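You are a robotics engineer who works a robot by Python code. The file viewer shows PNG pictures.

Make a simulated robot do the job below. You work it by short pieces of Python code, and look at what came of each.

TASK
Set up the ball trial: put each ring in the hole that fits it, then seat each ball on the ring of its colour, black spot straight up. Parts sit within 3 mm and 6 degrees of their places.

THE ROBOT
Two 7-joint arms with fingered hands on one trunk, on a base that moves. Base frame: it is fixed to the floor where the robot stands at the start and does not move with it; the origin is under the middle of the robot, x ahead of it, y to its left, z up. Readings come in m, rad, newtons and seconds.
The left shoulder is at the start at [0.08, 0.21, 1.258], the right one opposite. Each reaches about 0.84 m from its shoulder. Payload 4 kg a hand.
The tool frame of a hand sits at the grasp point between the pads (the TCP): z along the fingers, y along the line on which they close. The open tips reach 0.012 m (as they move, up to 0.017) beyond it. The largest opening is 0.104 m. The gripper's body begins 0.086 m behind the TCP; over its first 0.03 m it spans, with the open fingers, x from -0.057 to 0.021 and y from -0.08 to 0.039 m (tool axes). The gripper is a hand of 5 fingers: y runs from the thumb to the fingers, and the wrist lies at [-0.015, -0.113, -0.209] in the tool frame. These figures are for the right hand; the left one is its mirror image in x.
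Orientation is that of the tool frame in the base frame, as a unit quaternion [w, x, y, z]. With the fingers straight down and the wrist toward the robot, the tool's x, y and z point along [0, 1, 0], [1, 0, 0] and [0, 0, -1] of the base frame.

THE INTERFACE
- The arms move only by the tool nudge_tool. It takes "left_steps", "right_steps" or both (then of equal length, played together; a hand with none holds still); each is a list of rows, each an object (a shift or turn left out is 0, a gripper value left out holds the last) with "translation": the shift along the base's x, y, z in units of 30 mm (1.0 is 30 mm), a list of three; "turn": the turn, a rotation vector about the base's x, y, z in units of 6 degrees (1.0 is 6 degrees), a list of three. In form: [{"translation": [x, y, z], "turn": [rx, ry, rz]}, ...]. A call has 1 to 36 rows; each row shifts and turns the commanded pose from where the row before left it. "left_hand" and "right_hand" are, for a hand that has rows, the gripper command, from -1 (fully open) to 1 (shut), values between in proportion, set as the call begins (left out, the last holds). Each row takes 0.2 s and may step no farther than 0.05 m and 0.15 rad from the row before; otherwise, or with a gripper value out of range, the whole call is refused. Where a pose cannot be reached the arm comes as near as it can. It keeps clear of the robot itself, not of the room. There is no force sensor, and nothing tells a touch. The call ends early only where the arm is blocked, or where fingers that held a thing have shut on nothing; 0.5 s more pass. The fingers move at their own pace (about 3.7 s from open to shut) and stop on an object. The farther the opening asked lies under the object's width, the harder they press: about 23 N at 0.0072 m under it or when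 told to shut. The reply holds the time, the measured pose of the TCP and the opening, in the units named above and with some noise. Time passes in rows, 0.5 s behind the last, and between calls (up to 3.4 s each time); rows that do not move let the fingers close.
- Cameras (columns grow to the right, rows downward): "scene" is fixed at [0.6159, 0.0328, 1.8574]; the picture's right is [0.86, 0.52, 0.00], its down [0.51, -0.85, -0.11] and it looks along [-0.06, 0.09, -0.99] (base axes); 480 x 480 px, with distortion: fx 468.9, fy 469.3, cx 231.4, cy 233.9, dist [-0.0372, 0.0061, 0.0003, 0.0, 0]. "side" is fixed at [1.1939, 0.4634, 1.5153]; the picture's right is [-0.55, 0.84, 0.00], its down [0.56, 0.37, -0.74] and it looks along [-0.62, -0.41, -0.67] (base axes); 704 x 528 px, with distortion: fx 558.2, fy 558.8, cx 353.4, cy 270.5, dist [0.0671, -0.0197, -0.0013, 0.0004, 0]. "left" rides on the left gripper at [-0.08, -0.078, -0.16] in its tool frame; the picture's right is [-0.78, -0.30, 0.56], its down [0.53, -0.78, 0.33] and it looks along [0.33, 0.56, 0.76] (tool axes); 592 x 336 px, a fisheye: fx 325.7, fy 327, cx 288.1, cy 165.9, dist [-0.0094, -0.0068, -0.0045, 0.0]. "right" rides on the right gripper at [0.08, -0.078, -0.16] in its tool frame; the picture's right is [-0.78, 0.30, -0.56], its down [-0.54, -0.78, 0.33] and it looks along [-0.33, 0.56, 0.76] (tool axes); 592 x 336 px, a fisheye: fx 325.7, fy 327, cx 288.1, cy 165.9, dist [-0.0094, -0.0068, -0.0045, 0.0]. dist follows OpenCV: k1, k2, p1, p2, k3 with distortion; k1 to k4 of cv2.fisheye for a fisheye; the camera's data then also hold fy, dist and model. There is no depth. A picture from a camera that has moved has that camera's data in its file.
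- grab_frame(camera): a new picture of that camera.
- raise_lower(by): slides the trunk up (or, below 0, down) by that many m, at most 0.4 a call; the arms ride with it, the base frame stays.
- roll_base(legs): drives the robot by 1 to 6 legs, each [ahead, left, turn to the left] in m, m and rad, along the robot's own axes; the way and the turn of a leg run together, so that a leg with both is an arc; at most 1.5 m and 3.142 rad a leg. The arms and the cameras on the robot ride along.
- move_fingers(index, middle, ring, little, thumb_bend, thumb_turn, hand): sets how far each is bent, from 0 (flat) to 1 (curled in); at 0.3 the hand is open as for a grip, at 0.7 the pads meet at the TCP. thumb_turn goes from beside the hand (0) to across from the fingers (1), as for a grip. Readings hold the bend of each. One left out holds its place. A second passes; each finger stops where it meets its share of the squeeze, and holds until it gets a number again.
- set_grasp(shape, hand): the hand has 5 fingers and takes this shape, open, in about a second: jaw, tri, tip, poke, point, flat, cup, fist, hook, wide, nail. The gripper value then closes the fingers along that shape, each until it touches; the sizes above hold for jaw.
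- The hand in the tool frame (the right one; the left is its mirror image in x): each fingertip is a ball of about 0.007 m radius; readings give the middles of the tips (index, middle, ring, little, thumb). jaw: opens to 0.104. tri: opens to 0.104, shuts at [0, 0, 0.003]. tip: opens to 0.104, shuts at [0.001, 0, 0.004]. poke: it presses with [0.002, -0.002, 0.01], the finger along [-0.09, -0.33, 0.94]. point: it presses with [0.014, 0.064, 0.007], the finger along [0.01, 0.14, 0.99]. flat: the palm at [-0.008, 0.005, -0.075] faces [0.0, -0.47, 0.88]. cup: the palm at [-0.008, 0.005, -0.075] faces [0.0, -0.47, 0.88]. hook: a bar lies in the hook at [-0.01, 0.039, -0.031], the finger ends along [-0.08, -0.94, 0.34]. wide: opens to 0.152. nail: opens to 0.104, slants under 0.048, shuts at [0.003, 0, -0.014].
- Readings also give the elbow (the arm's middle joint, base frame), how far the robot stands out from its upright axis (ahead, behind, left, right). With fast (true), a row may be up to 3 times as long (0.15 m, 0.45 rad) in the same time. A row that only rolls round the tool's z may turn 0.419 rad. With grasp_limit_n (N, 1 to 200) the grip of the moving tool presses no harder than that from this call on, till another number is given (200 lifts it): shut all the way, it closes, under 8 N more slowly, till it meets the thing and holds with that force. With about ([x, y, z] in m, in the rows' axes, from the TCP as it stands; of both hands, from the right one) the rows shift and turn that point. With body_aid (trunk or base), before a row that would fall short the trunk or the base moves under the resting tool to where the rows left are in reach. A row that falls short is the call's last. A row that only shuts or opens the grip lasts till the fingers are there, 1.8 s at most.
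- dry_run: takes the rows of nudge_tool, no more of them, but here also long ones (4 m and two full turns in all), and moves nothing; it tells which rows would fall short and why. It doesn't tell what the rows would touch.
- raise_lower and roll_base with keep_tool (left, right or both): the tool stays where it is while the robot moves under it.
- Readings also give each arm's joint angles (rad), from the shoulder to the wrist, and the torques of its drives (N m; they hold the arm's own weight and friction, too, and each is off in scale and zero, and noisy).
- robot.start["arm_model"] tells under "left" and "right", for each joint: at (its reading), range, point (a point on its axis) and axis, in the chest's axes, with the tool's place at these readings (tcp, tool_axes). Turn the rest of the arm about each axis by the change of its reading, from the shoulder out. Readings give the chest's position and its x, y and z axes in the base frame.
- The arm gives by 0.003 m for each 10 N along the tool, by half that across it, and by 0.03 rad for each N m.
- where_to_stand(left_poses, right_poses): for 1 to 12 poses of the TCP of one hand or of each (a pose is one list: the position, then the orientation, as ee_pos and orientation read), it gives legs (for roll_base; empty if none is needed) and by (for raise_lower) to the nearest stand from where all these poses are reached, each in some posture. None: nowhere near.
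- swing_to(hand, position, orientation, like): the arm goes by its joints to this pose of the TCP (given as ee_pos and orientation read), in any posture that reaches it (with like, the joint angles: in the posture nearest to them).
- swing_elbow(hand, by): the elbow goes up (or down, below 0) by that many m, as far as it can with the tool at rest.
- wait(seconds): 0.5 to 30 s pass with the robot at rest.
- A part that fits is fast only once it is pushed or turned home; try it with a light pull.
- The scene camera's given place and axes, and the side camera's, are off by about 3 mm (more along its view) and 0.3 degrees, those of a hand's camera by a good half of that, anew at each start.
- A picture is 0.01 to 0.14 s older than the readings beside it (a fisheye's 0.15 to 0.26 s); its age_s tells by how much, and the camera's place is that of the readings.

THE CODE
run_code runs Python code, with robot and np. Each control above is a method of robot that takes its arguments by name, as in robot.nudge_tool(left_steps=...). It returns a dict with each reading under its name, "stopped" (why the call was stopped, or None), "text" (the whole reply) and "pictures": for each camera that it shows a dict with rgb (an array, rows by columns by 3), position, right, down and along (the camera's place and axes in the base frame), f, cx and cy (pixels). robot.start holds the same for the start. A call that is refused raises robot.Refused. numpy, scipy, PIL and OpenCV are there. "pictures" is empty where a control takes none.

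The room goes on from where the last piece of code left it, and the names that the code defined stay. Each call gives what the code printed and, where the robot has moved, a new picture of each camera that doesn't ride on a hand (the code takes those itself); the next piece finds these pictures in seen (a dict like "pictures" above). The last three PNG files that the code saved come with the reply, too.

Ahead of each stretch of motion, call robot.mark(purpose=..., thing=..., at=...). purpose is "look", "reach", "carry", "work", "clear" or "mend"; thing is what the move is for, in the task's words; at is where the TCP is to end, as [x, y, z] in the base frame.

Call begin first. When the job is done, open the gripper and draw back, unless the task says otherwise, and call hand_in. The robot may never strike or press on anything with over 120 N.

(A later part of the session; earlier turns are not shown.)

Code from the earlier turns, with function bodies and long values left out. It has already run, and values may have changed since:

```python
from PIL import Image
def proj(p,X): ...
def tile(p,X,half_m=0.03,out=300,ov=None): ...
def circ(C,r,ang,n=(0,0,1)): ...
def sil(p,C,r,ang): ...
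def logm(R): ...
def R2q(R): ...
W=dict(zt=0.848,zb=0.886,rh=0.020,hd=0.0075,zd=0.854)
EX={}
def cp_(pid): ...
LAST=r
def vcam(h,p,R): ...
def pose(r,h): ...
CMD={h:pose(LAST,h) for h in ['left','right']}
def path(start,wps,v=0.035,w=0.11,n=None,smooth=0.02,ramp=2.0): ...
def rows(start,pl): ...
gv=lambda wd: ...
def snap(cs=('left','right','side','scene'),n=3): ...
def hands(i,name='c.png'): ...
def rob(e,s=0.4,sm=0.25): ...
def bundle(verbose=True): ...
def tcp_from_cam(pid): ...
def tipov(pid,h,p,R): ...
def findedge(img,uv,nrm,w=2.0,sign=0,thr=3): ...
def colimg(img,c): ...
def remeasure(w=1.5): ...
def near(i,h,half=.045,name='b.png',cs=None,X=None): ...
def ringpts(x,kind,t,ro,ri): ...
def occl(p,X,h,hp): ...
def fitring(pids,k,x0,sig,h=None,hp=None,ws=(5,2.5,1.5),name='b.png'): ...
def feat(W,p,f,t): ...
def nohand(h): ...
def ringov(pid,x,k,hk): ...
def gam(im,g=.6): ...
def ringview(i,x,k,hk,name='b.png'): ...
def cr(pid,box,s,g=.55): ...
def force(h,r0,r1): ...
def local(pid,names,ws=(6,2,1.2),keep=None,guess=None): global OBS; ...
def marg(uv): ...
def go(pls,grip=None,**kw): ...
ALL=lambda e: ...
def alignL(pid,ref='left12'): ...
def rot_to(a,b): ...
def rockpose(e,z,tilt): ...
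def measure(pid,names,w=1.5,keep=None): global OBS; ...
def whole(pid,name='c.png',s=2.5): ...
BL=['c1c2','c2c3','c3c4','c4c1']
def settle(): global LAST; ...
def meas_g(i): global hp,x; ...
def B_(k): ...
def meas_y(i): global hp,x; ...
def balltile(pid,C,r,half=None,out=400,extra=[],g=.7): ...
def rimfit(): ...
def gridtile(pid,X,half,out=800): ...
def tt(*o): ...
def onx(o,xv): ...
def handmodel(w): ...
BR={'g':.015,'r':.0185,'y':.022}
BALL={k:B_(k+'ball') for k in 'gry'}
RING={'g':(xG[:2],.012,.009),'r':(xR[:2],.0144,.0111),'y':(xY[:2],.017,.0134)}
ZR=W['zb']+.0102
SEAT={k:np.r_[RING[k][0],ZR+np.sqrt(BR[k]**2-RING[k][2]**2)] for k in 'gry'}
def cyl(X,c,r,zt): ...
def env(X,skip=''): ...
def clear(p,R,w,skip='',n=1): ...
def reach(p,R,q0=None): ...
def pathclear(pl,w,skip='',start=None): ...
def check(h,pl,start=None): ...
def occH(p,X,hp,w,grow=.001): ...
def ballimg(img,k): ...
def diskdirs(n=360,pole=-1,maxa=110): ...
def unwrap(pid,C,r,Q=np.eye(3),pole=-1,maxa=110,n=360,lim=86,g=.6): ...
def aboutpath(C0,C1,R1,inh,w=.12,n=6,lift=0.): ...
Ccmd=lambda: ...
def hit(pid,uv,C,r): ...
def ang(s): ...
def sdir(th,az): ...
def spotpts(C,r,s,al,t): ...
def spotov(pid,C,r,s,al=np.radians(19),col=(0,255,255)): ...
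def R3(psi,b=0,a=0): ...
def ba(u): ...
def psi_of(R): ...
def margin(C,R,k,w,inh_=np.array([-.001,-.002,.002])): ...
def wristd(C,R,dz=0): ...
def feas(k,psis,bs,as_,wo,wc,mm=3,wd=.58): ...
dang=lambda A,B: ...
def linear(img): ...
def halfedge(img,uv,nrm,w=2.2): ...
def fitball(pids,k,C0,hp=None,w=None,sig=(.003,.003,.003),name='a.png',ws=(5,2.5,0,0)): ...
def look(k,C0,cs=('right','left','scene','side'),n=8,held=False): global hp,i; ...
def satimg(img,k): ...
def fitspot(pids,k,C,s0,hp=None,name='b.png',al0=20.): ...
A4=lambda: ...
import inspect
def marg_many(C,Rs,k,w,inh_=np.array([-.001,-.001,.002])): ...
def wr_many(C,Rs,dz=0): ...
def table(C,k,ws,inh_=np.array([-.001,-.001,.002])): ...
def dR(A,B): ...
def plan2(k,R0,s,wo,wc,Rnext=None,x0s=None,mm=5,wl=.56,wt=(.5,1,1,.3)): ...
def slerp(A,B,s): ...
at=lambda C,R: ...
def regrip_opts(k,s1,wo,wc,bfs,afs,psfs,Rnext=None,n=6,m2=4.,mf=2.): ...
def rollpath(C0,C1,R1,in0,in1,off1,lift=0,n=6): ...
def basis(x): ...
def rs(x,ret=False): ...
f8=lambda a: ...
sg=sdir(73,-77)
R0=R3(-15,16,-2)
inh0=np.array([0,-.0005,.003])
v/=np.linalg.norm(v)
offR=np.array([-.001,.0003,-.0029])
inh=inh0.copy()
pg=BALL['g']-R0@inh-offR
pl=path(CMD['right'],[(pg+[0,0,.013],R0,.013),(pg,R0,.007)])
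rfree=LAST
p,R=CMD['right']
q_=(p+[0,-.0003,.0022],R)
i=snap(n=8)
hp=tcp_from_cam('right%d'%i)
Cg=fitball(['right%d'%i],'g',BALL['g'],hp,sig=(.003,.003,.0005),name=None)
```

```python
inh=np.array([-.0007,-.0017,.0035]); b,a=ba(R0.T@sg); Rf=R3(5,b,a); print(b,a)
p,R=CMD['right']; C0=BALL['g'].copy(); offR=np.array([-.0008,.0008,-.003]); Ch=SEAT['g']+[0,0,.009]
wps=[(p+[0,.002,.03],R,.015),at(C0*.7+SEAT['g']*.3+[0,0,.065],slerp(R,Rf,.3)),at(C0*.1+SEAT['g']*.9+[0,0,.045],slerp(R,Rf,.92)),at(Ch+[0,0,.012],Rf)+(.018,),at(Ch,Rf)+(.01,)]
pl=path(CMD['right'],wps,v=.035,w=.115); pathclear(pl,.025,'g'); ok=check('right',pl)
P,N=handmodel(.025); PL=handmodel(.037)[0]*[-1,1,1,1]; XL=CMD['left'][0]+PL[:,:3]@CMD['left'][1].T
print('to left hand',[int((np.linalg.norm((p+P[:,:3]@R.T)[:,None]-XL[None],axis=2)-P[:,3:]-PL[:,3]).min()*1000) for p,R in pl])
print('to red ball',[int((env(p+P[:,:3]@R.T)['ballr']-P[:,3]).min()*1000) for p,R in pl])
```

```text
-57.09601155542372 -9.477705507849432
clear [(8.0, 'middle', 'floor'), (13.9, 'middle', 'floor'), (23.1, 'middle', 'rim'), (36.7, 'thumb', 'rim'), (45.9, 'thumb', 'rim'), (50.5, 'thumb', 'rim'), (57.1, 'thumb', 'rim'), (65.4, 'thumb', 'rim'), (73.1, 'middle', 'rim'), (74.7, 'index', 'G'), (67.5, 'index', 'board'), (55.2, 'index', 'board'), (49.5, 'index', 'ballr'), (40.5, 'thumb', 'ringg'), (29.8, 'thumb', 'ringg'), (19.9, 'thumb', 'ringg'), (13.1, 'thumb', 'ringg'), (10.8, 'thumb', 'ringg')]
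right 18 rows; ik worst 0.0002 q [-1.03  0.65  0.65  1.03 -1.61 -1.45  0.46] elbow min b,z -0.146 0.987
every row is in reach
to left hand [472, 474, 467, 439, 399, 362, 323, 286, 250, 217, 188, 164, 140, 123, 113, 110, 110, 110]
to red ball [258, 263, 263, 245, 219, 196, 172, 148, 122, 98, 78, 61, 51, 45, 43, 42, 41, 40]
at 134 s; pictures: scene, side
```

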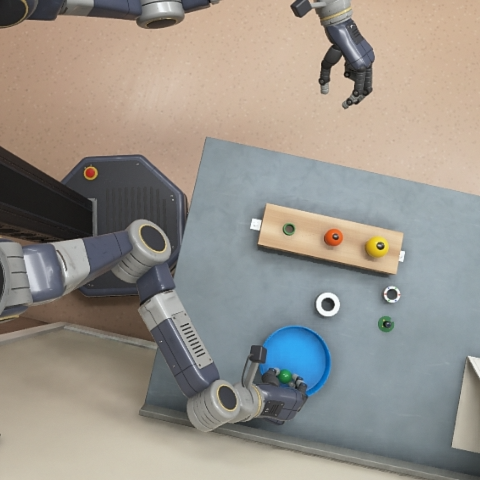

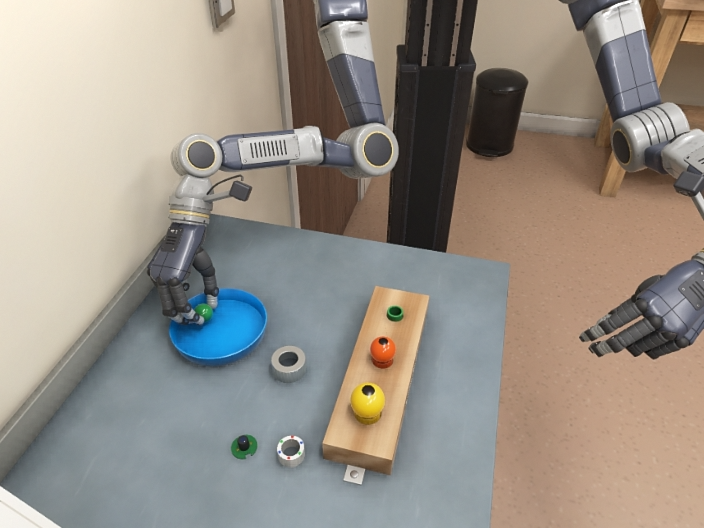

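```python
robot.mark(purpose='carry',thing='green ball',at=[float(v) for v in at(SEAT['g'],Rf)[0]])
go({'right':pl+[pl[-1]]*2},grasp_limit_n=8)
i=snap(n=12); hands(i); near(i,'right',half=.04)
```

```text
right err mm [-1.6  0.4 -2.9] deg [-0.08  0.02  0.1 ]
t 138.4 stopped None
right [0.6605, 0.196, 0.9211] [0.439, 0.511, 0.712, -0.2] w 0.0223 bend [0.63, 0.62, 1.0, 1.0, 0.6, 1.0]
  tips [[0.0091, 0.0152, 0.0039], [-0.0092, 0.0166, 0.0041], [-0.0253, -0.0046, -0.0658], [-0.0368, -0.0055, -0.0701], [0.0001, -0.0207, 0.0028]]
  q [-1.042, 0.639, 0.658, 1.04, -1.609, -1.45, 0.461] elbow [0.3214, 0.0327, 1.0094] tau [1.41, 12.18, -2.53, 4.19, -1.23, -0.05, 0.24]
snap 63
at 138 s; pictures: scene, side, c.png, b.png
```

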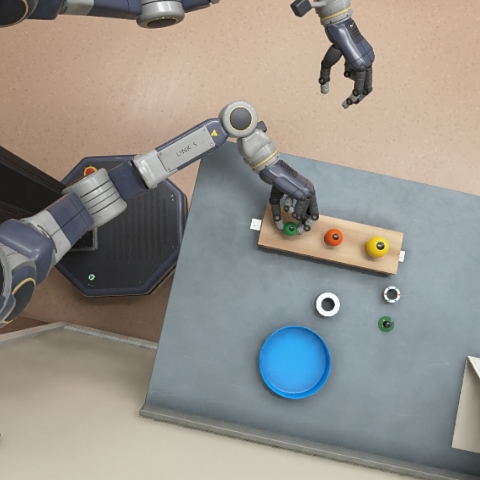

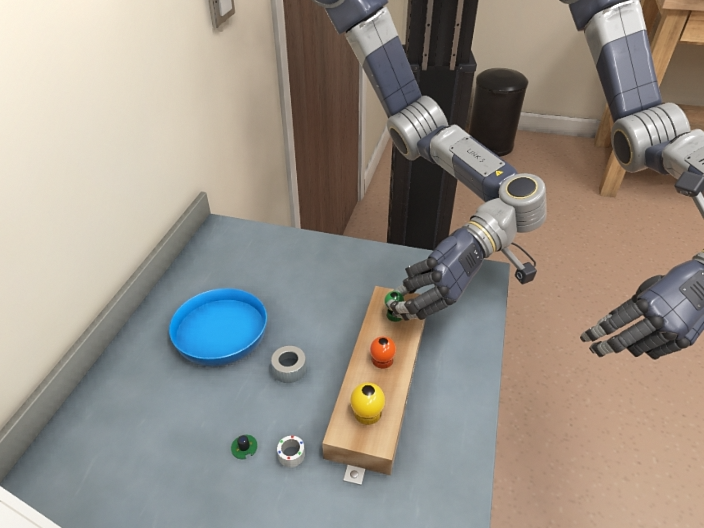

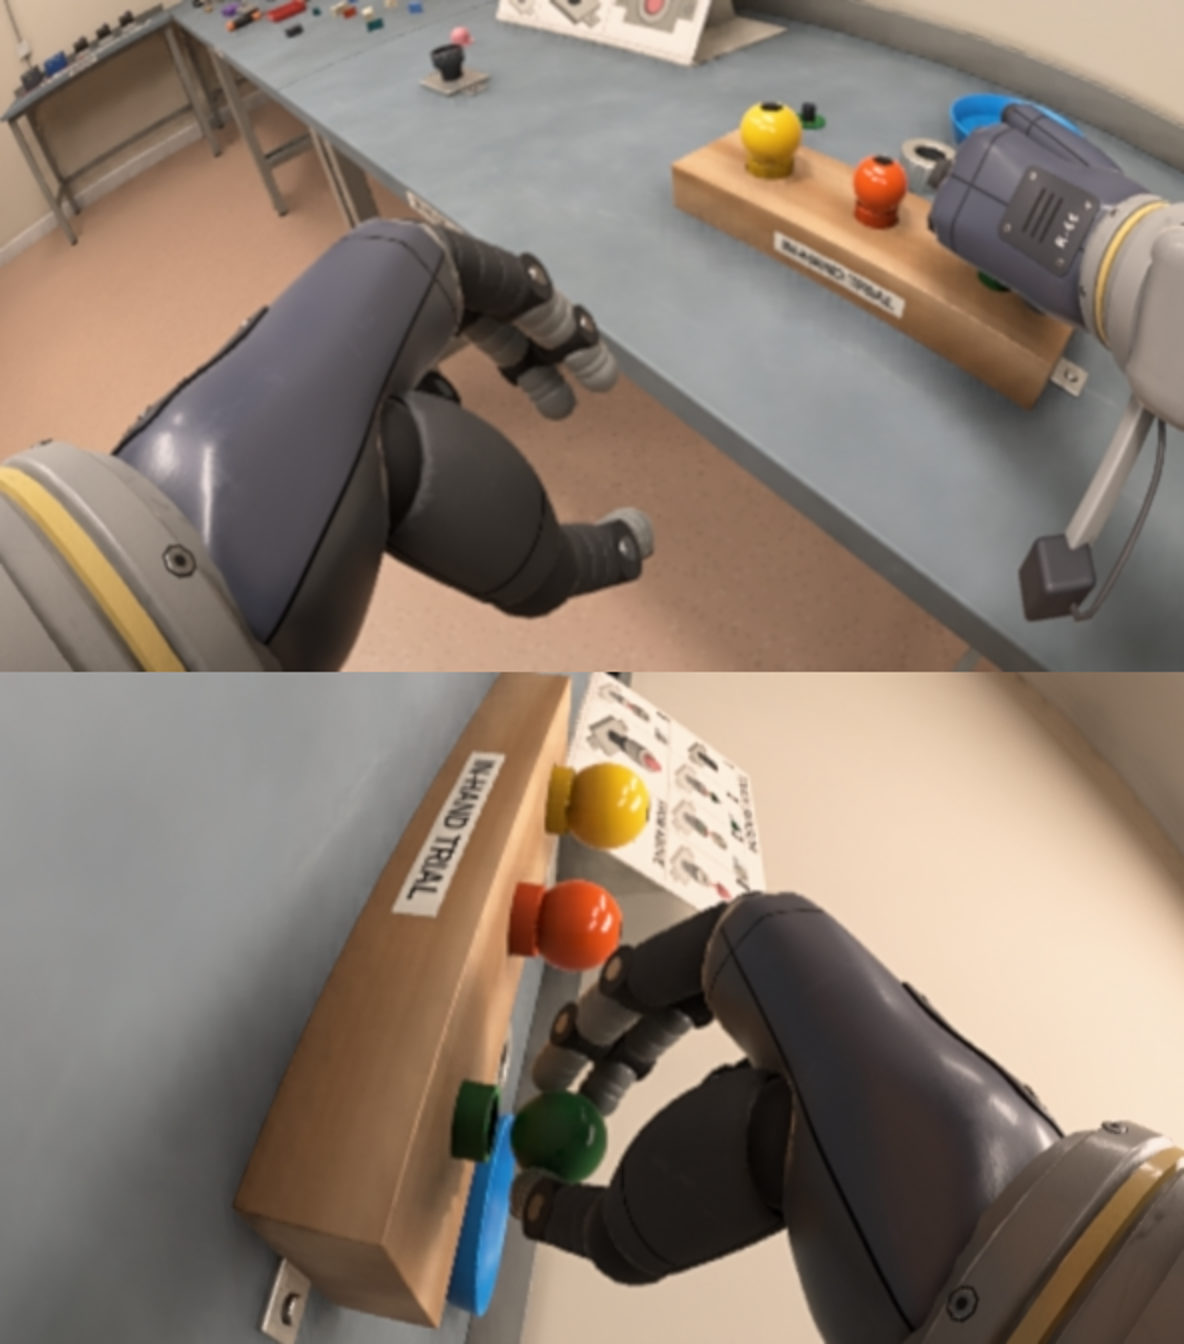

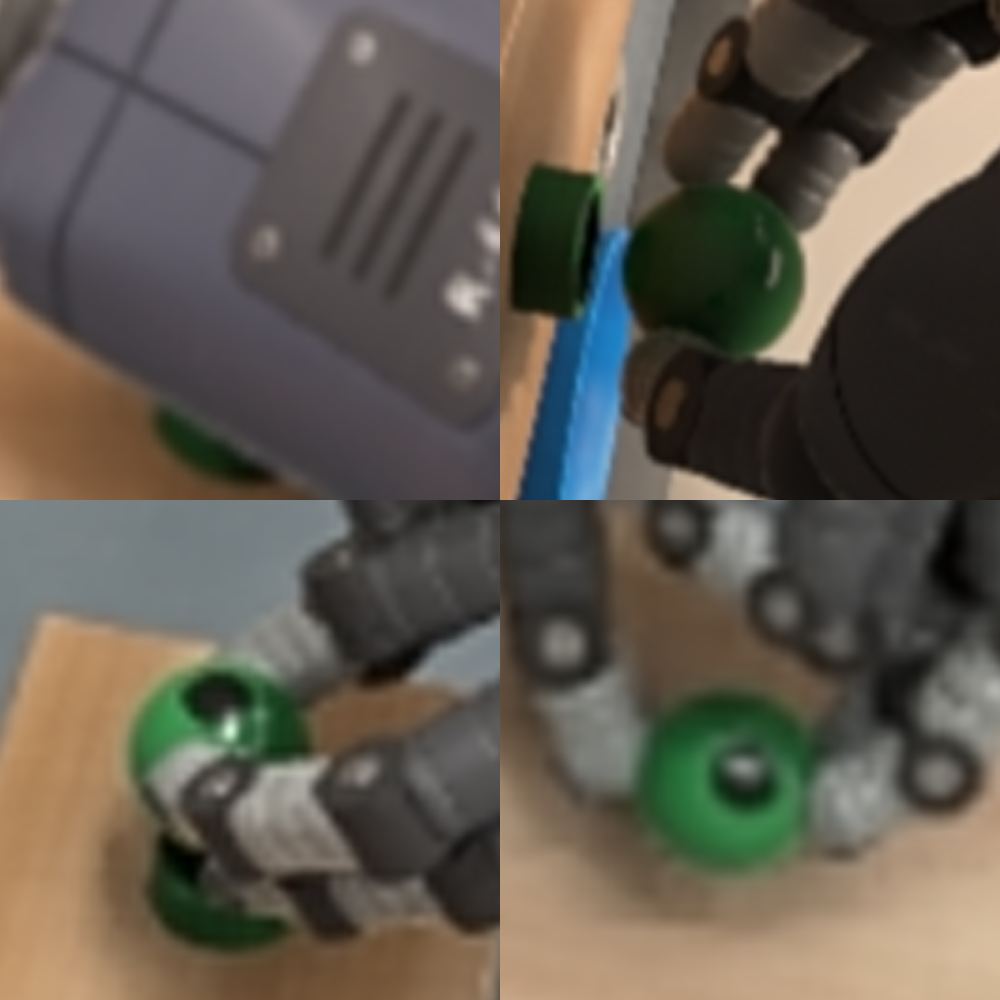

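```python
print(BL)
pid='right%d'%i
try: local(pid,BL)
except Exception as e: print(e); EX[pid]=np.zeros(6)
hp=tcp_from_cam(pid); print('off',((hp[0]-CMD['right'][0])*1000).round(1),np.degrees(logm(hp[1]@CMD['right'][1].T)).round(2))
C=fitball([pid,'scene%d'%i,'side%d'%i],'g',hp[0]+hp[1]@inh,hp); print('in hand',((C-hp[0])@hp[1]*1000).round(1),'to seat',((C-SEAT['g'])*1000).round(2))
s=fitspot(['scene%d'%i,'side%d'%i],'g',C,np.array([0.05,.02,1]),hp)
p_=cp_(pid); t=np.linspace(0,6.283,40)
Image.fromarray(np.hstack([gam(tile(p_,SEAT[k]-[0,0,.002],.035,600,[(proj(p_,circ(np.r_[RING[k][0],z],RING[k][1],t)),(255,255,0)) for z in (ZR,W['zb'])]+[(proj(p_,sil(p_,C if k=='g' else BALL[k],BR[k],t)),(255,255,255))]),.6) for k in 'gry'])).save('c.png')
```

```text
['c1c2', 'c2c3', 'c3c4', 'c4c1']
right63 EX [ 0.16  1.38  1.86 -5.2   1.04 -3.19] n 81 rms 0.9
off [ 0.4 -2.4 -4. ] [ 0.14 -0.05  0.32]
ball g [661.35 189.96 918.49] rbias [-0.26  0.15  0.02] n [38, 3, 18] rms 1.01 sd [0.16 0.14 0.04]
in hand [-0.4 -2.6  2.7] to seat [ 0.09 -2.82  8.02]
scene63 spot (6.1, -2.7) xy deg [ 6.1 -0.3] half 17.9 n 28 view 13 dC [0.  0.1 0. ]
side63 spot (7.2, -5.9) xy deg [ 7.2 -0.7] half 17.3 n 28 view 39 dC [ 0.  0. -0.]
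norm 0.99
SPOT (6.6, -6.1) xy deg [ 6.5 -0.7] table az -24.8
at 138 s; pictures: a.png, b.png, c.png
```

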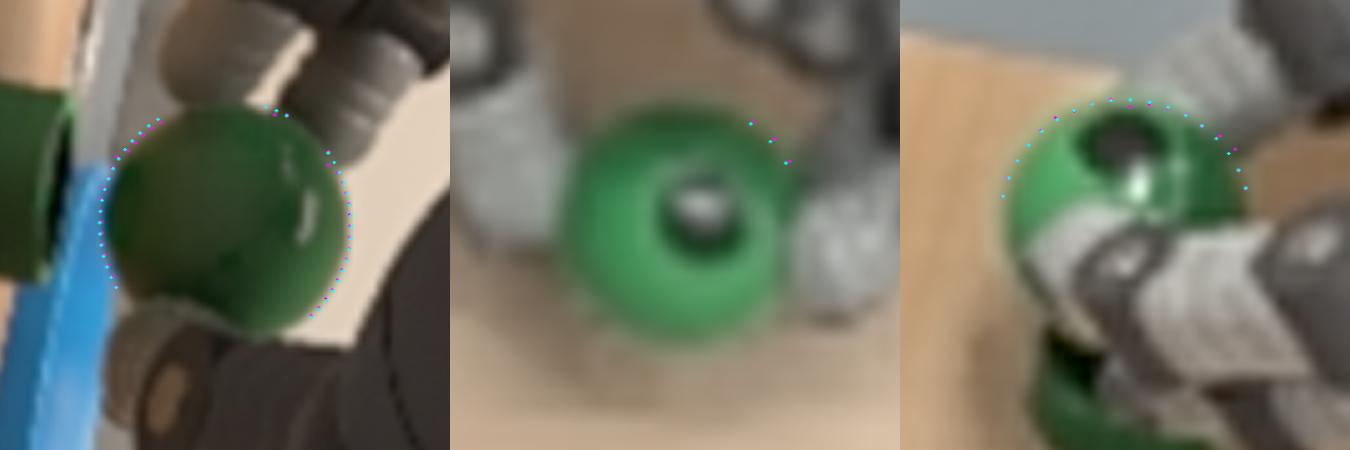

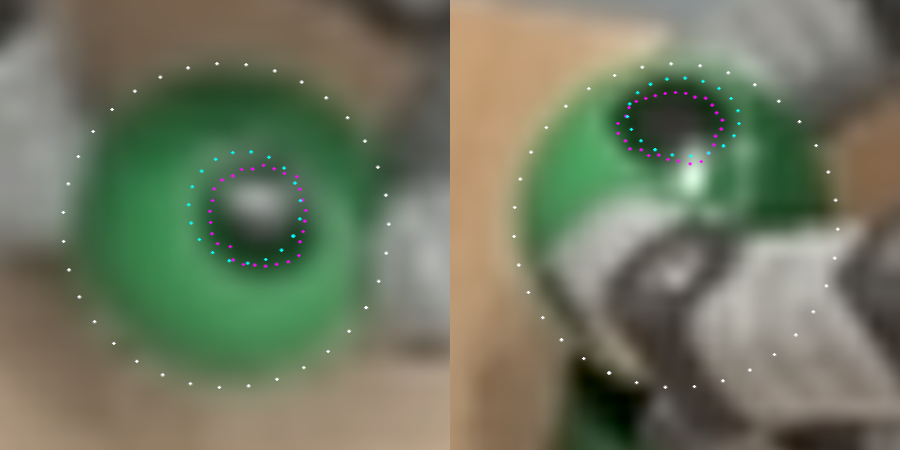

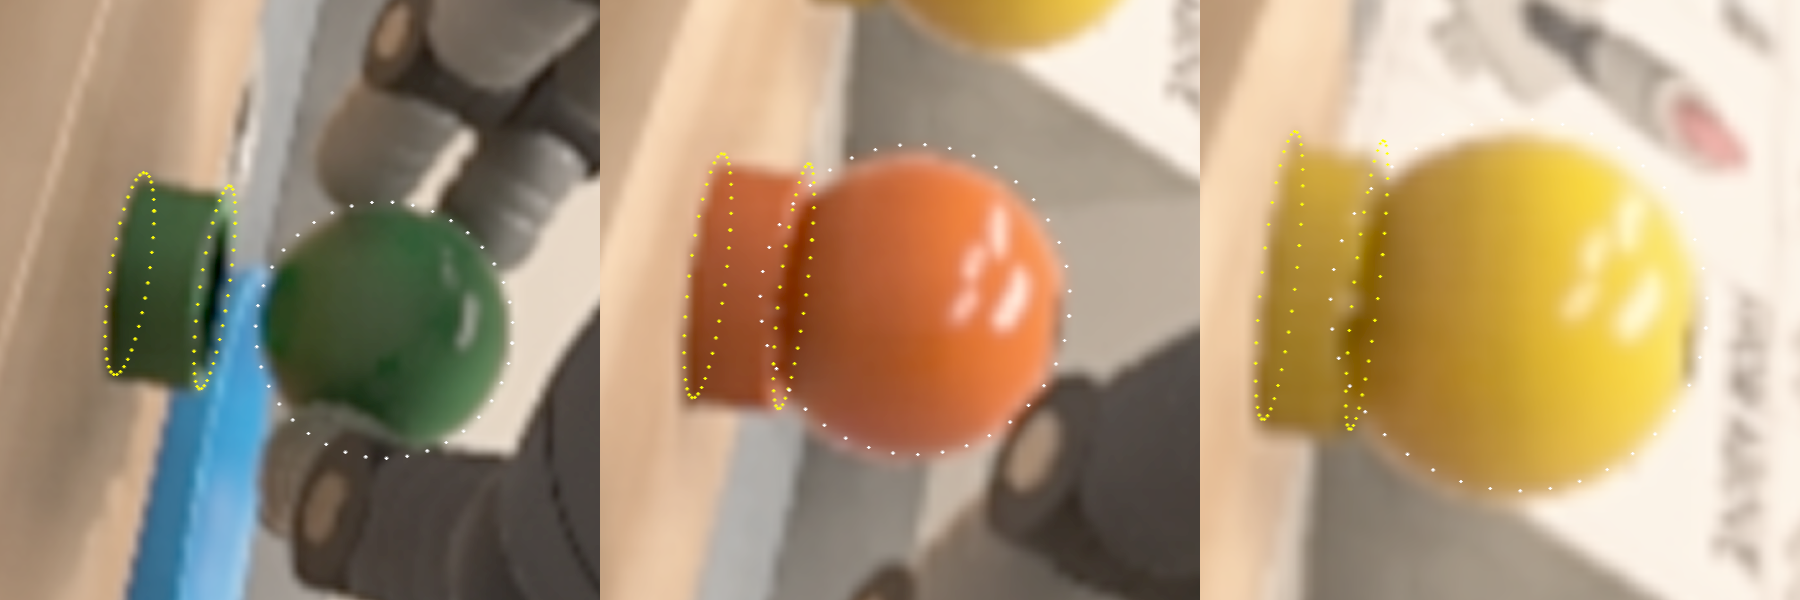

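```python
src=inspect.getsource(fitball).replace("if np.linalg.norm(x[:3]-SEAT[k])<.03:","if np.linalg.norm(x[:3]-SEAT[k])<.03 and not pid.startswith('scene'):").replace("            E.append((pid,p,t[ok]","""            if np.linalg.norm(x[:3]-SEAT[k])<.03 and pid.startswith('scene'):
                hull=cv2.convexHull(proj(p,np.r_[circ(np.r_[RING[k][0],ZR],RING[k][1],t),circ(np.r_[RING[k][0],W['zb']],RING[k][1],t)]).astype(np.float32))
                ok&=np.array([cv2.pointPolygonTest(hull,(float(a),float(b)),True)<-.5 for a,b in uv])
            E.append((pid,p,t[ok]""")
fitball_old=fitball; exec(src)
for cs in (['scene','side'],['right','scene','side']):
    C=fitball([c+str(i) for c in cs],'g',C,hp); print('in hand',((C-hp[0])@hp[1]*1000).round(1),'to seat',((C-SEAT['g'])*1000).round(2))
    s=fitspot(['scene%d'%i,'side%d'%i],'g',C,np.array([0.05,.02,1]),hp)
# where the top camera sees the empty green ring
t=np.linspace(0,6.283,40)
Image.fromarray(np.hstack([gam(tile(cp_(q),np.r_[RING['g'][0],ZR],.025,500,[(proj(cp_(q),circ(np.r_[RING['g'][0],ZR],rr,t)),(255,255,0)) for rr in RING['g'][1:]]),.7) for q in ('scene62','side62','left62')])).save('c.png')
```

```text
ball g [661.94 190.27 919.01] rbias [-0.05  0.06] n [15, 18] rms 0.52 sd [0.31 0.19 0.52]
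in hand [-0.7 -1.9  2.5] to seat [ 0.68 -2.51  8.54]
scene63 spot (4.1, -22.4) xy deg [ 3.8 -1.6] half 17.8 n 28 view 10 dC [0. 0. 0.]
side63 spot (6.9, -8.2) xy deg [ 6.8 -1. ] half 17.3 n 28 view 40 dC [-0.  0.  0.]
norm 0.956
SPOT (5.0, -21.5) xy deg [ 4.6 -1.8] table az -40.2
ball g [661.38 189.98 918.49] rbias [-0.26 -0.02  0.04] n [38, 15, 18] rms 0.98 sd [0.13 0.11 0.04]
in hand [-0.4 -2.6  2.7] to seat [ 0.12 -2.8   8.02]
scene63 spot (5.2, -9.2) xy deg [ 5.1 -0.8] half 17.8 n 28 view 12 dC [0.2 0.2 0. ]
side63 spot (7.1, -7.3) xy deg [ 7.  -0.9] half 17.3 n 28 view 39 dC [ 0.  0. -0.]
norm 0.976
SPOT (5.9, -11.8) xy deg [ 5.8 -1.2] table az -30.5
at 138 s; pictures: a.png, b.png, c.png
```

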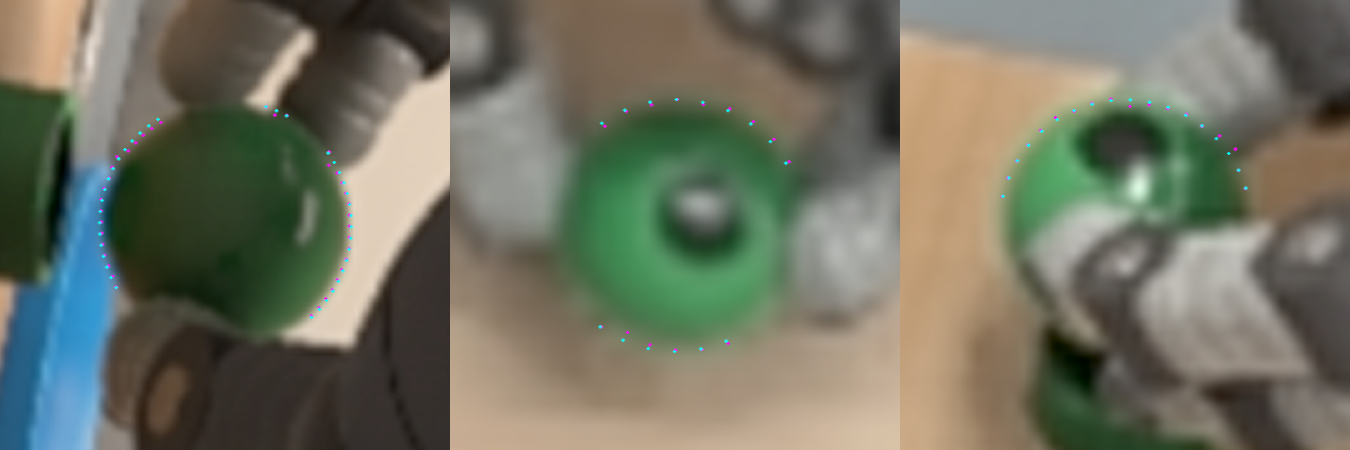

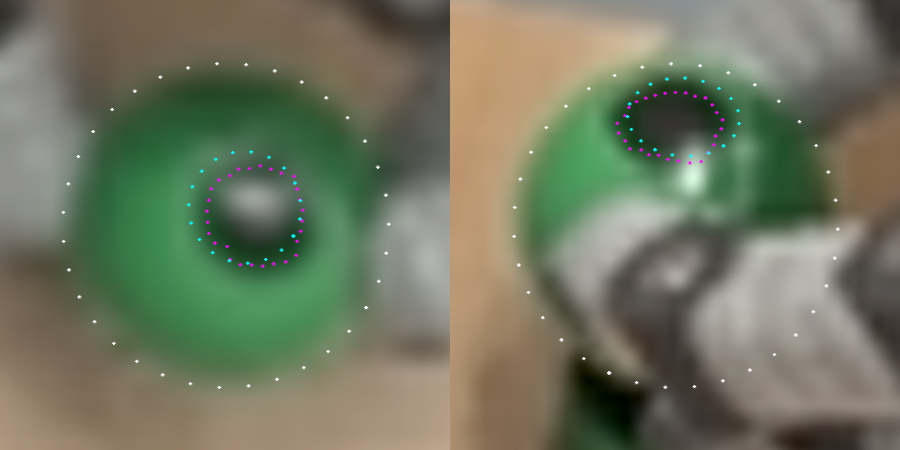

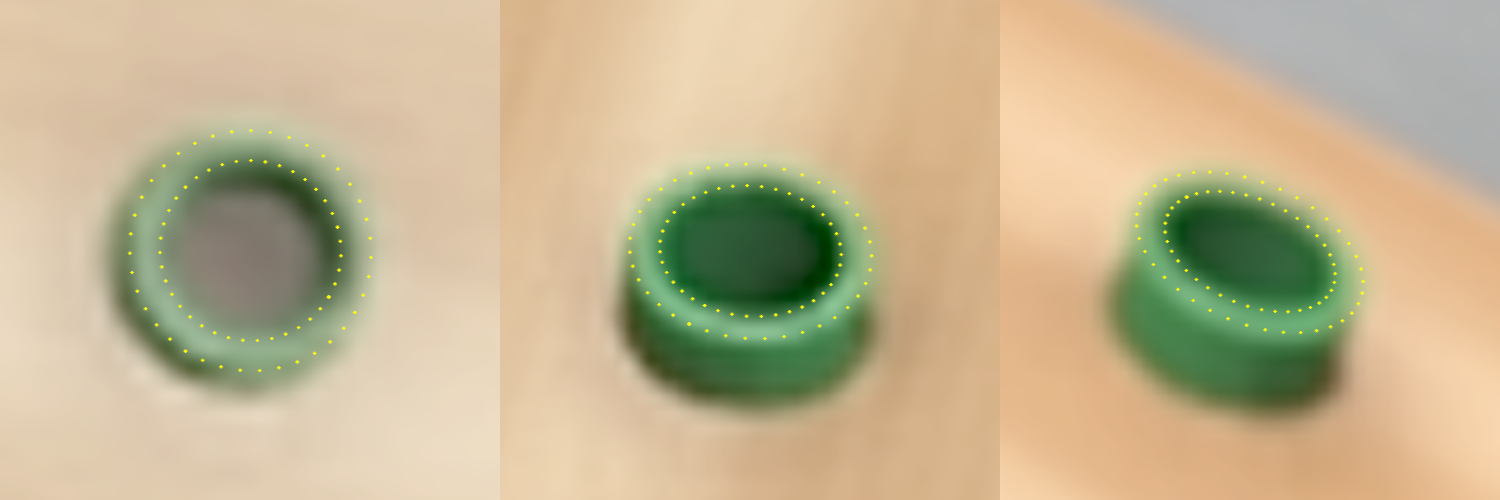

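```python
C=np.array([.6618,.1902,.9186]); s=np.array([np.radians(4.8),np.radians(-1.8),1]); s/=np.linalg.norm(s)
p,R=CMD['right']; inh=np.array([-.0004,-.0017,.0028]); offR=C-R@inh-p; print(offR)
Rp=rot_to(s,[0,0,1])@R; print(psi_of(Rp),ba(Rp[2]),clear(SEAT['g']-Rp@inh,Rp,.0235,'g',5))
Ch=SEAT['g']+[0,0,.003]
pl=path(CMD['right'],[at(Ch,Rp)+(.004,)],w=.06,ramp=1.5)
if check('right',pl):
    rfree=LAST; go({'right':pl+[pl[-1]]},grasp_limit_n=8); print(force('right',rfree,LAST))
    def lookg(C0,n=14):
        global i,hp
        i=snap(n=n); pid='right%d'%i; local(pid,BL); hp=tcp_from_cam(pid); print('off',((hp[0]-CMD['right'][0])*1000).round(1),np.degrees(logm(hp[1]@CMD['right'][1].T)).round(2)); o=[]
        for cs in (['scene','side'],['right','scene','side']):
            C=fitball([c+str(i) for c in cs],'g',C0,hp); print('in hand',((C-hp[0])@hp[1]*1000).round(1),'to seat',((C-SEAT['g'])*1000).round(2)); o.append(C)
        C=np.r_[.7*o[0][:2]+.3*o[1][:2],o[1][2]]; s=fitspot(['scene%d'%i,'side%d'%i],'g',C,np.array([0.001,.002,1]),hp)
        p_=cp_(pid); t=np.linspace(0,6.283,40)
        Image.fromarray(gam(tile(p_,SEAT['g']-[0,0,.002],.035,700,[(proj(p_,circ(np.r_[RING['g'][0],z],RING['g'][1],t)),(255,255,0)) for z in (ZR,W['zb'])]+[(proj(p_,sil(p_,SEAT['g'],.015,t)),(255,255,255))]),.6)).save('c.png'); return C,s
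    C,s=lookg(Ch)
```

```text
[ 0.0001 -0.0025 -0.004 ]
5.717883750816943 (-60.757247915709854, -13.118512561889679) [(1.3, 'thumb', 'ringg'), (9.7, 'thumb', 'board'), (19.5, 'cam', 'table'), (40.3, 'index', 'ballr'), (46.4, 'index', 'ringr')]
right 3 rows; ik worst 0.0002 q [-1.01  0.65  0.62  0.94 -1.69 -1.47  0.56] elbow min b,z -0.07 1.01
every row is in reach
right err mm [-1.4  1.2 -2.8] deg [-0.08 -0.25  0.16]
t 139.5 stopped None
right [0.66, 0.1994, 0.916] [0.478, 0.512, 0.689, -0.188] w 0.0224 bend [0.63, 0.62, 1.0, 1.0, 0.6, 1.0]
  tips [[0.0091, 0.0152, 0.0039], [-0.0092, 0.0166, 0.0041], [-0.0253, -0.0046, -0.0658], [-0.0368, -0.0055, -0.0701], [0.0001, -0.0207, 0.0028]]
  q [-1.025, 0.632, 0.618, 0.949, -1.686, -1.471, 0.564] elbow [0.3231, 0.0328, 1.0077] tau [1.31, 12.27, -2.38, 4.24, -1.21, -0.17, 0.22]
[ 0.5301  0.3384 -0.0776]
snap 64
right64 EX [ 1.67  2.76  1.7  -4.76  5.   -1.15] n 69 rms 1.01
off [ 0.5 -3.  -3. ] [0.13 0.1  0.38]
ball g [661.92 192.93 914.68] rbias [-0.1  -0.03] n [11, 16] rms 1.34 sd [0.47 0.3  0.68]
in hand [-0.3 -1.2  2.3] to seat [0.65 0.15 4.21]
ball g [660.75 191.9  914.6 ] rbias [-0.24  0.06 -0.55] n [35, 12, 17] rms 1.18 sd [0.17 0.16 0.04]
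in hand [-0.7 -2.6  2.5] to seat [-0.51 -0.88  4.12]
scene64 spot (0.3, -36.9) xy deg [ 0.2 -0.2] half 18.1 n 28 view 10 dC [ 0.2 -0.1 -0. ]
side64 spot (4.3, 24.2) xy deg [3.9 1.8] half 16.5 n 28 view 41 dC [-0.1  0.3 -0. ]
norm 0.936
SPOT (0.7, 22.0) xy deg [0.7 0.3] table az 3.3
at 140 s; pictures: scene, side, a.png, b.png, c.png
```

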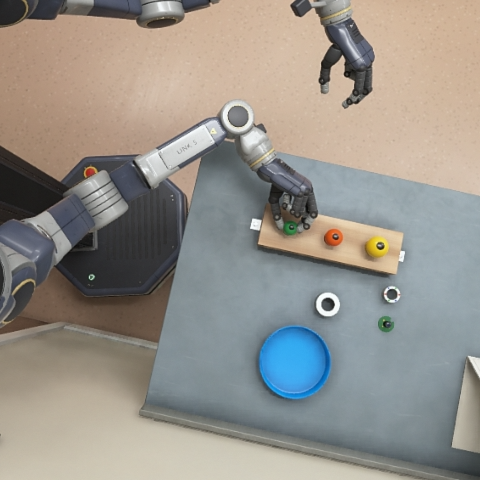

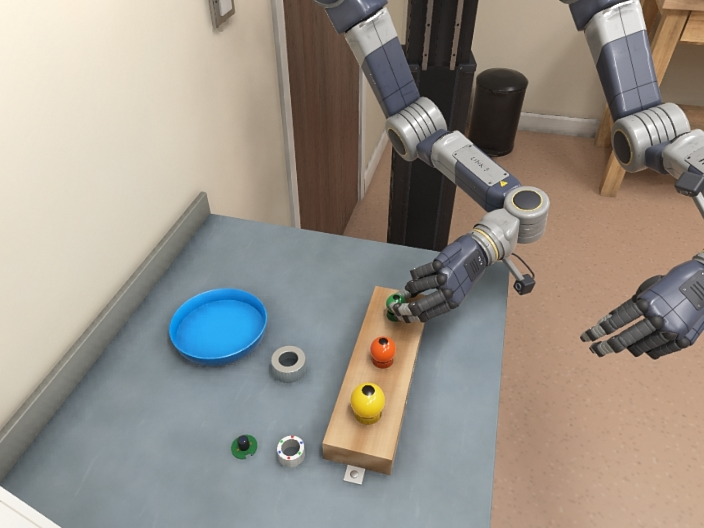

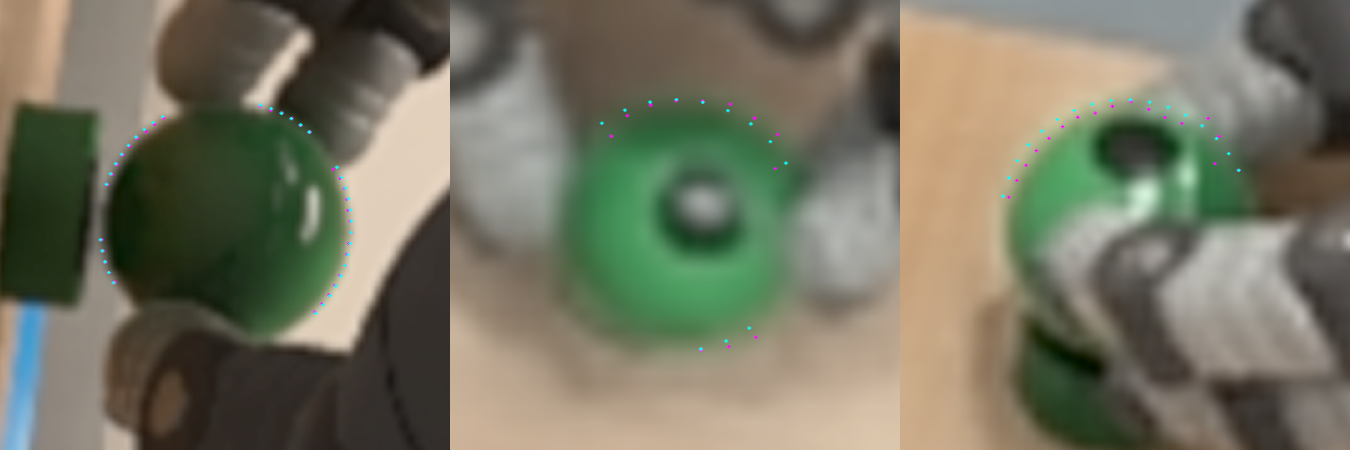

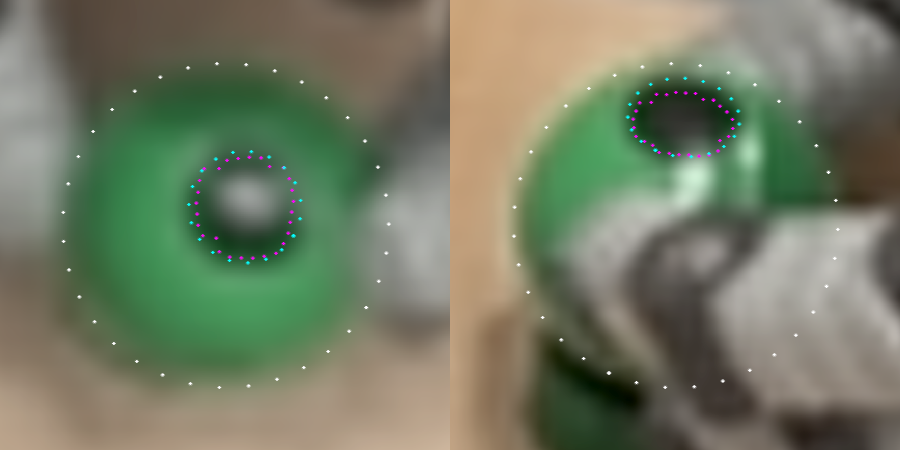

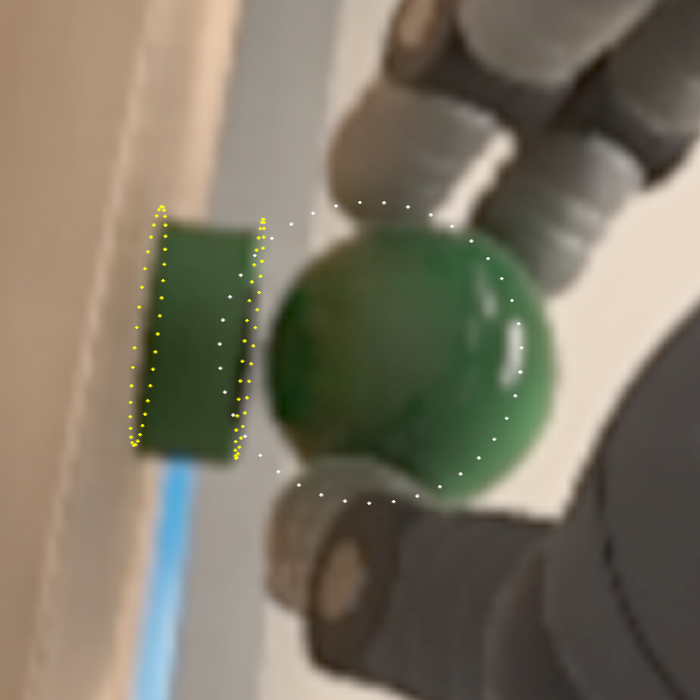

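```python
p,R=CMD['right']; d=np.array([0,.0001,-.0045]); rfree=LAST
pl=path(CMD['right'],[(p+d,R,.003)],ramp=1.4)
go({'right':pl},grasp_limit_n=8); print(force('right',rfree,LAST))
C,s=lookg(SEAT['g'])
```

```text
right err mm [-0.8  2.1 -2.6] deg [-0.08 -0.25  0.16]
t 140.5 stopped None
right [0.6606, 0.2004, 0.9117] [0.478, 0.512, 0.689, -0.188] w 0.0224 bend [0.63, 0.62, 1.0, 1.0, 0.6, 1.0]
  tips [[0.0091, 0.0152, 0.0039], [-0.0092, 0.0166, 0.0041], [-0.0253, -0.0046, -0.0658], [-0.0368, -0.0055, -0.0701], [-0.0009, -0.0217, 0.0026]]
  q [-1.018, 0.637, 0.614, 0.927, -1.689, -1.471, 0.579] elbow [0.3256, 0.0346, 1.008] tau [1.74, 12.71, -2.48, 3.42, -1.17, -0.19, 0.33]
[-0.6611 -0.0177  0.4378]
snap 65
right65 EX [ 0.9   1.88  0.4  -0.96  0.07 -1.92] n 72 rms 0.97
off [-0.6  0.4 -1.8] [ 0.08 -0.14  0.18]
ball g [662.06 194.7  911.77] rbias [-0.21 -0.09] n [9, 18] rms 1.38 sd [0.49 0.32 0.72]
in hand [-1.5 -0.7  4. ] to seat [0.8  1.92 1.3 ]
ball g [661.37 193.95 911.59] rbias [-0.11  0.02 -0.41] n [25, 11, 19] rms 1.34 sd [0.16 0.14 0.09]
in hand [-1.7 -1.7  4.3] to seat [0.1  1.17 1.12]
scene65 spot (2.0, -162.1) xy deg [-1.9 -0.6] half 18.1 n 28 view 9 dC [ 0.4 -0.1 -0. ]
side65 spot (6.8, 26.1) xy deg [6.1 3. ] half 16.2 n 28 view 38 dC [-0.1  0.1  0. ]
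norm 0.866
SPOT (1.0, 178.3) xy deg [-1.  0.] table az 159.6
at 141 s; pictures: scene, side, a.png, b.png, c.png
```

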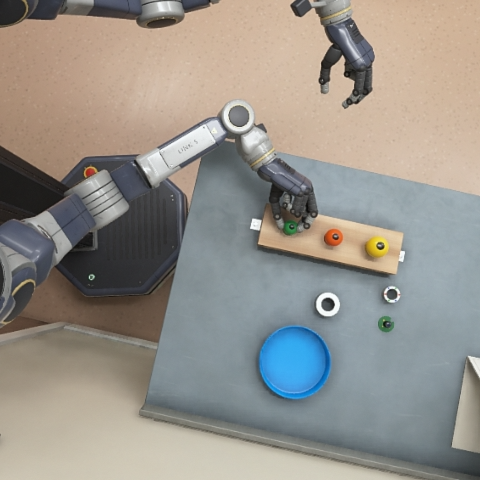

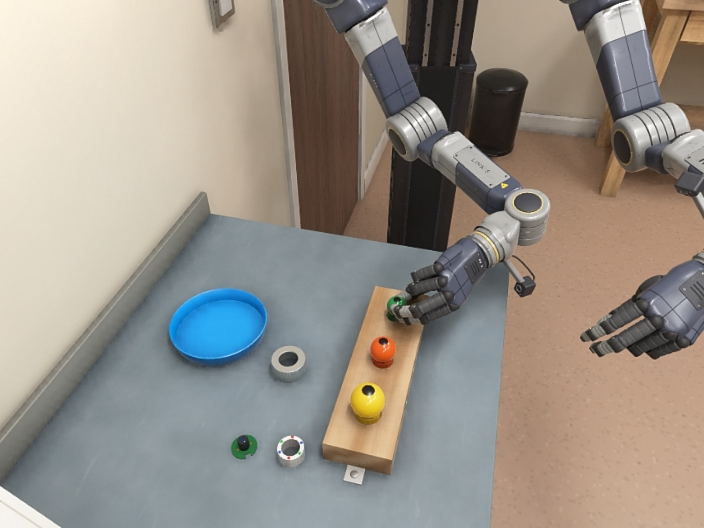

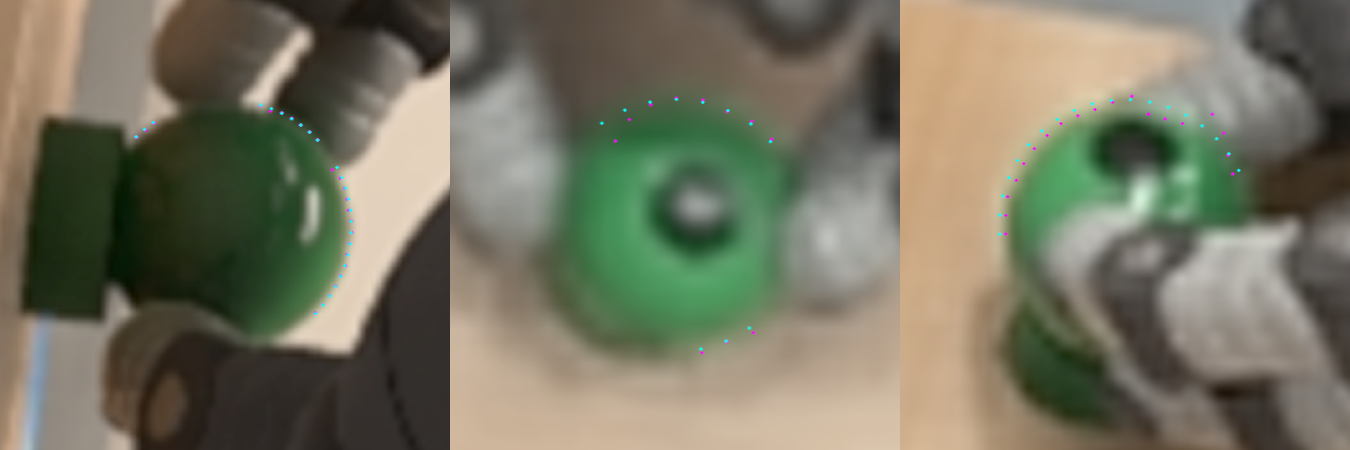

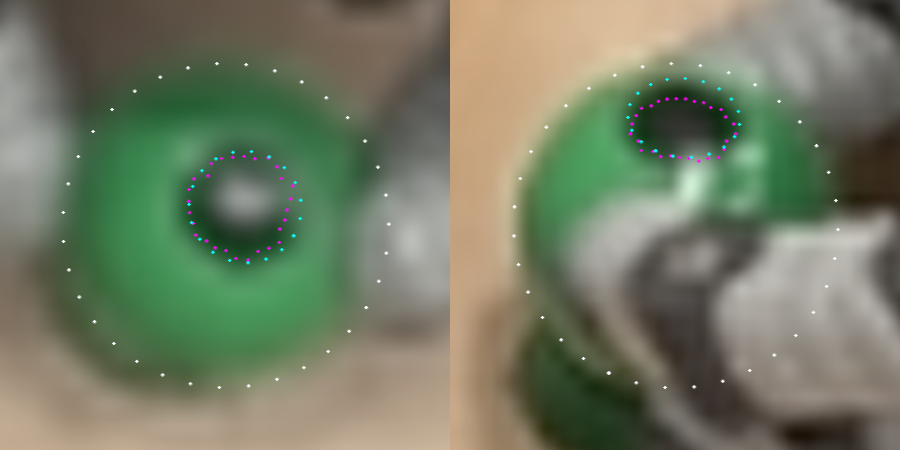

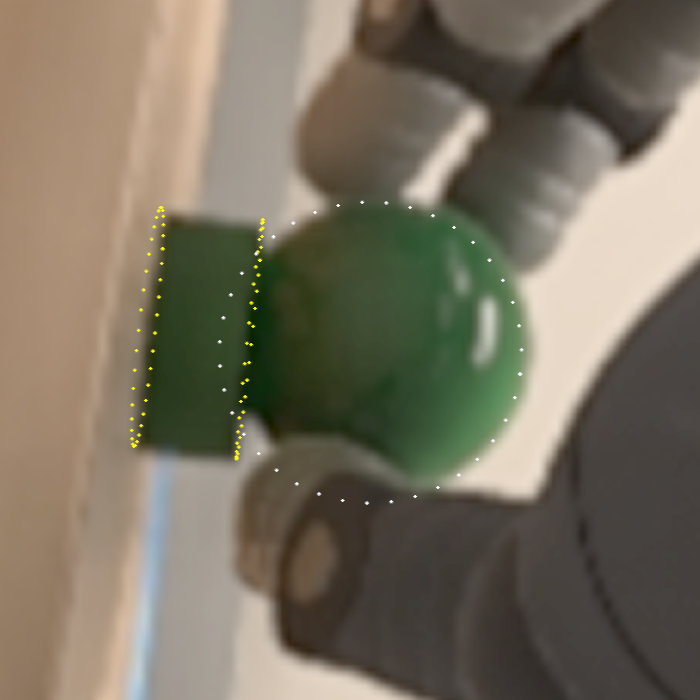

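```python
p,R=CMD['right']; d=np.array([-.0007,-.0018,-.0001])
pl=[(p+d*.6,R),(p+d,R),(p+d,R)]
go({'right':pl},grasp_limit_n=8); print(force('right',rfree,LAST))
C,s=lookg(SEAT['g'])
```

```text
right err mm [-2.2  1.6 -3.1] deg [-0.08 -0.25  0.16]
t 141.2 stopped None
right [0.6585, 0.1981, 0.9111] [0.478, 0.512, 0.689, -0.188] w 0.0224 bend [0.63, 0.62, 1.0, 1.0, 0.6, 1.0]
  tips [[0.0091, 0.0152, 0.0039], [-0.0092, 0.0166, 0.0041], [-0.0253, -0.0046, -0.0658], [-0.0368, -0.0055, -0.0701], [-0.0009, -0.0217, 0.0026]]
  q [-1.023, 0.63, 0.616, 0.935, -1.684, -1.473, 0.578] elbow [0.3215, 0.0335, 1.006] tau [1.05, 11.83, -2.09, 3.7, -1.08, -0.36, 0.29]
[0.9899 0.4493 0.6478]
snap 66
right66 EX [ 1.69  0.66  1.32 -1.43  1.02 -1.2 ] n 72 rms 0.88
off [-0.5  0.6 -2.7] [ 0.09 -0.11  0.15]
ball g [661.7  193.09 911.3 ] rbias [-0.22 -0.09] n [11, 18] rms 1.32 sd [0.48 0.33 0.71]
in hand [-1.9 -0.4  3.8] to seat [0.43 0.31 0.83]
ball g [660.6  192.43 910.73] rbias [-0.17 -0.06 -0.26] n [24, 11, 18] rms 1.21 sd [0.17 0.14 0.12]
in hand [-1.8 -1.7  4.1] to seat [-0.66 -0.35  0.26]
scene66 spot (2.4, -164.5) xy deg [-2.3 -0.7] half 18.0 n 28 view 9 dC [ 0.3 -0.2 -0. ]
side66 spot (5.3, 28.9) xy deg [4.6 2.6] half 16.3 n 28 view 39 dC [-0.1  0.1  0.1]
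norm 0.884
SPOT (1.6, -176.9) xy deg [-1.6 -0.1] table az 164.4
at 141 s; pictures: scene, side, a.png, b.png, c.png
```

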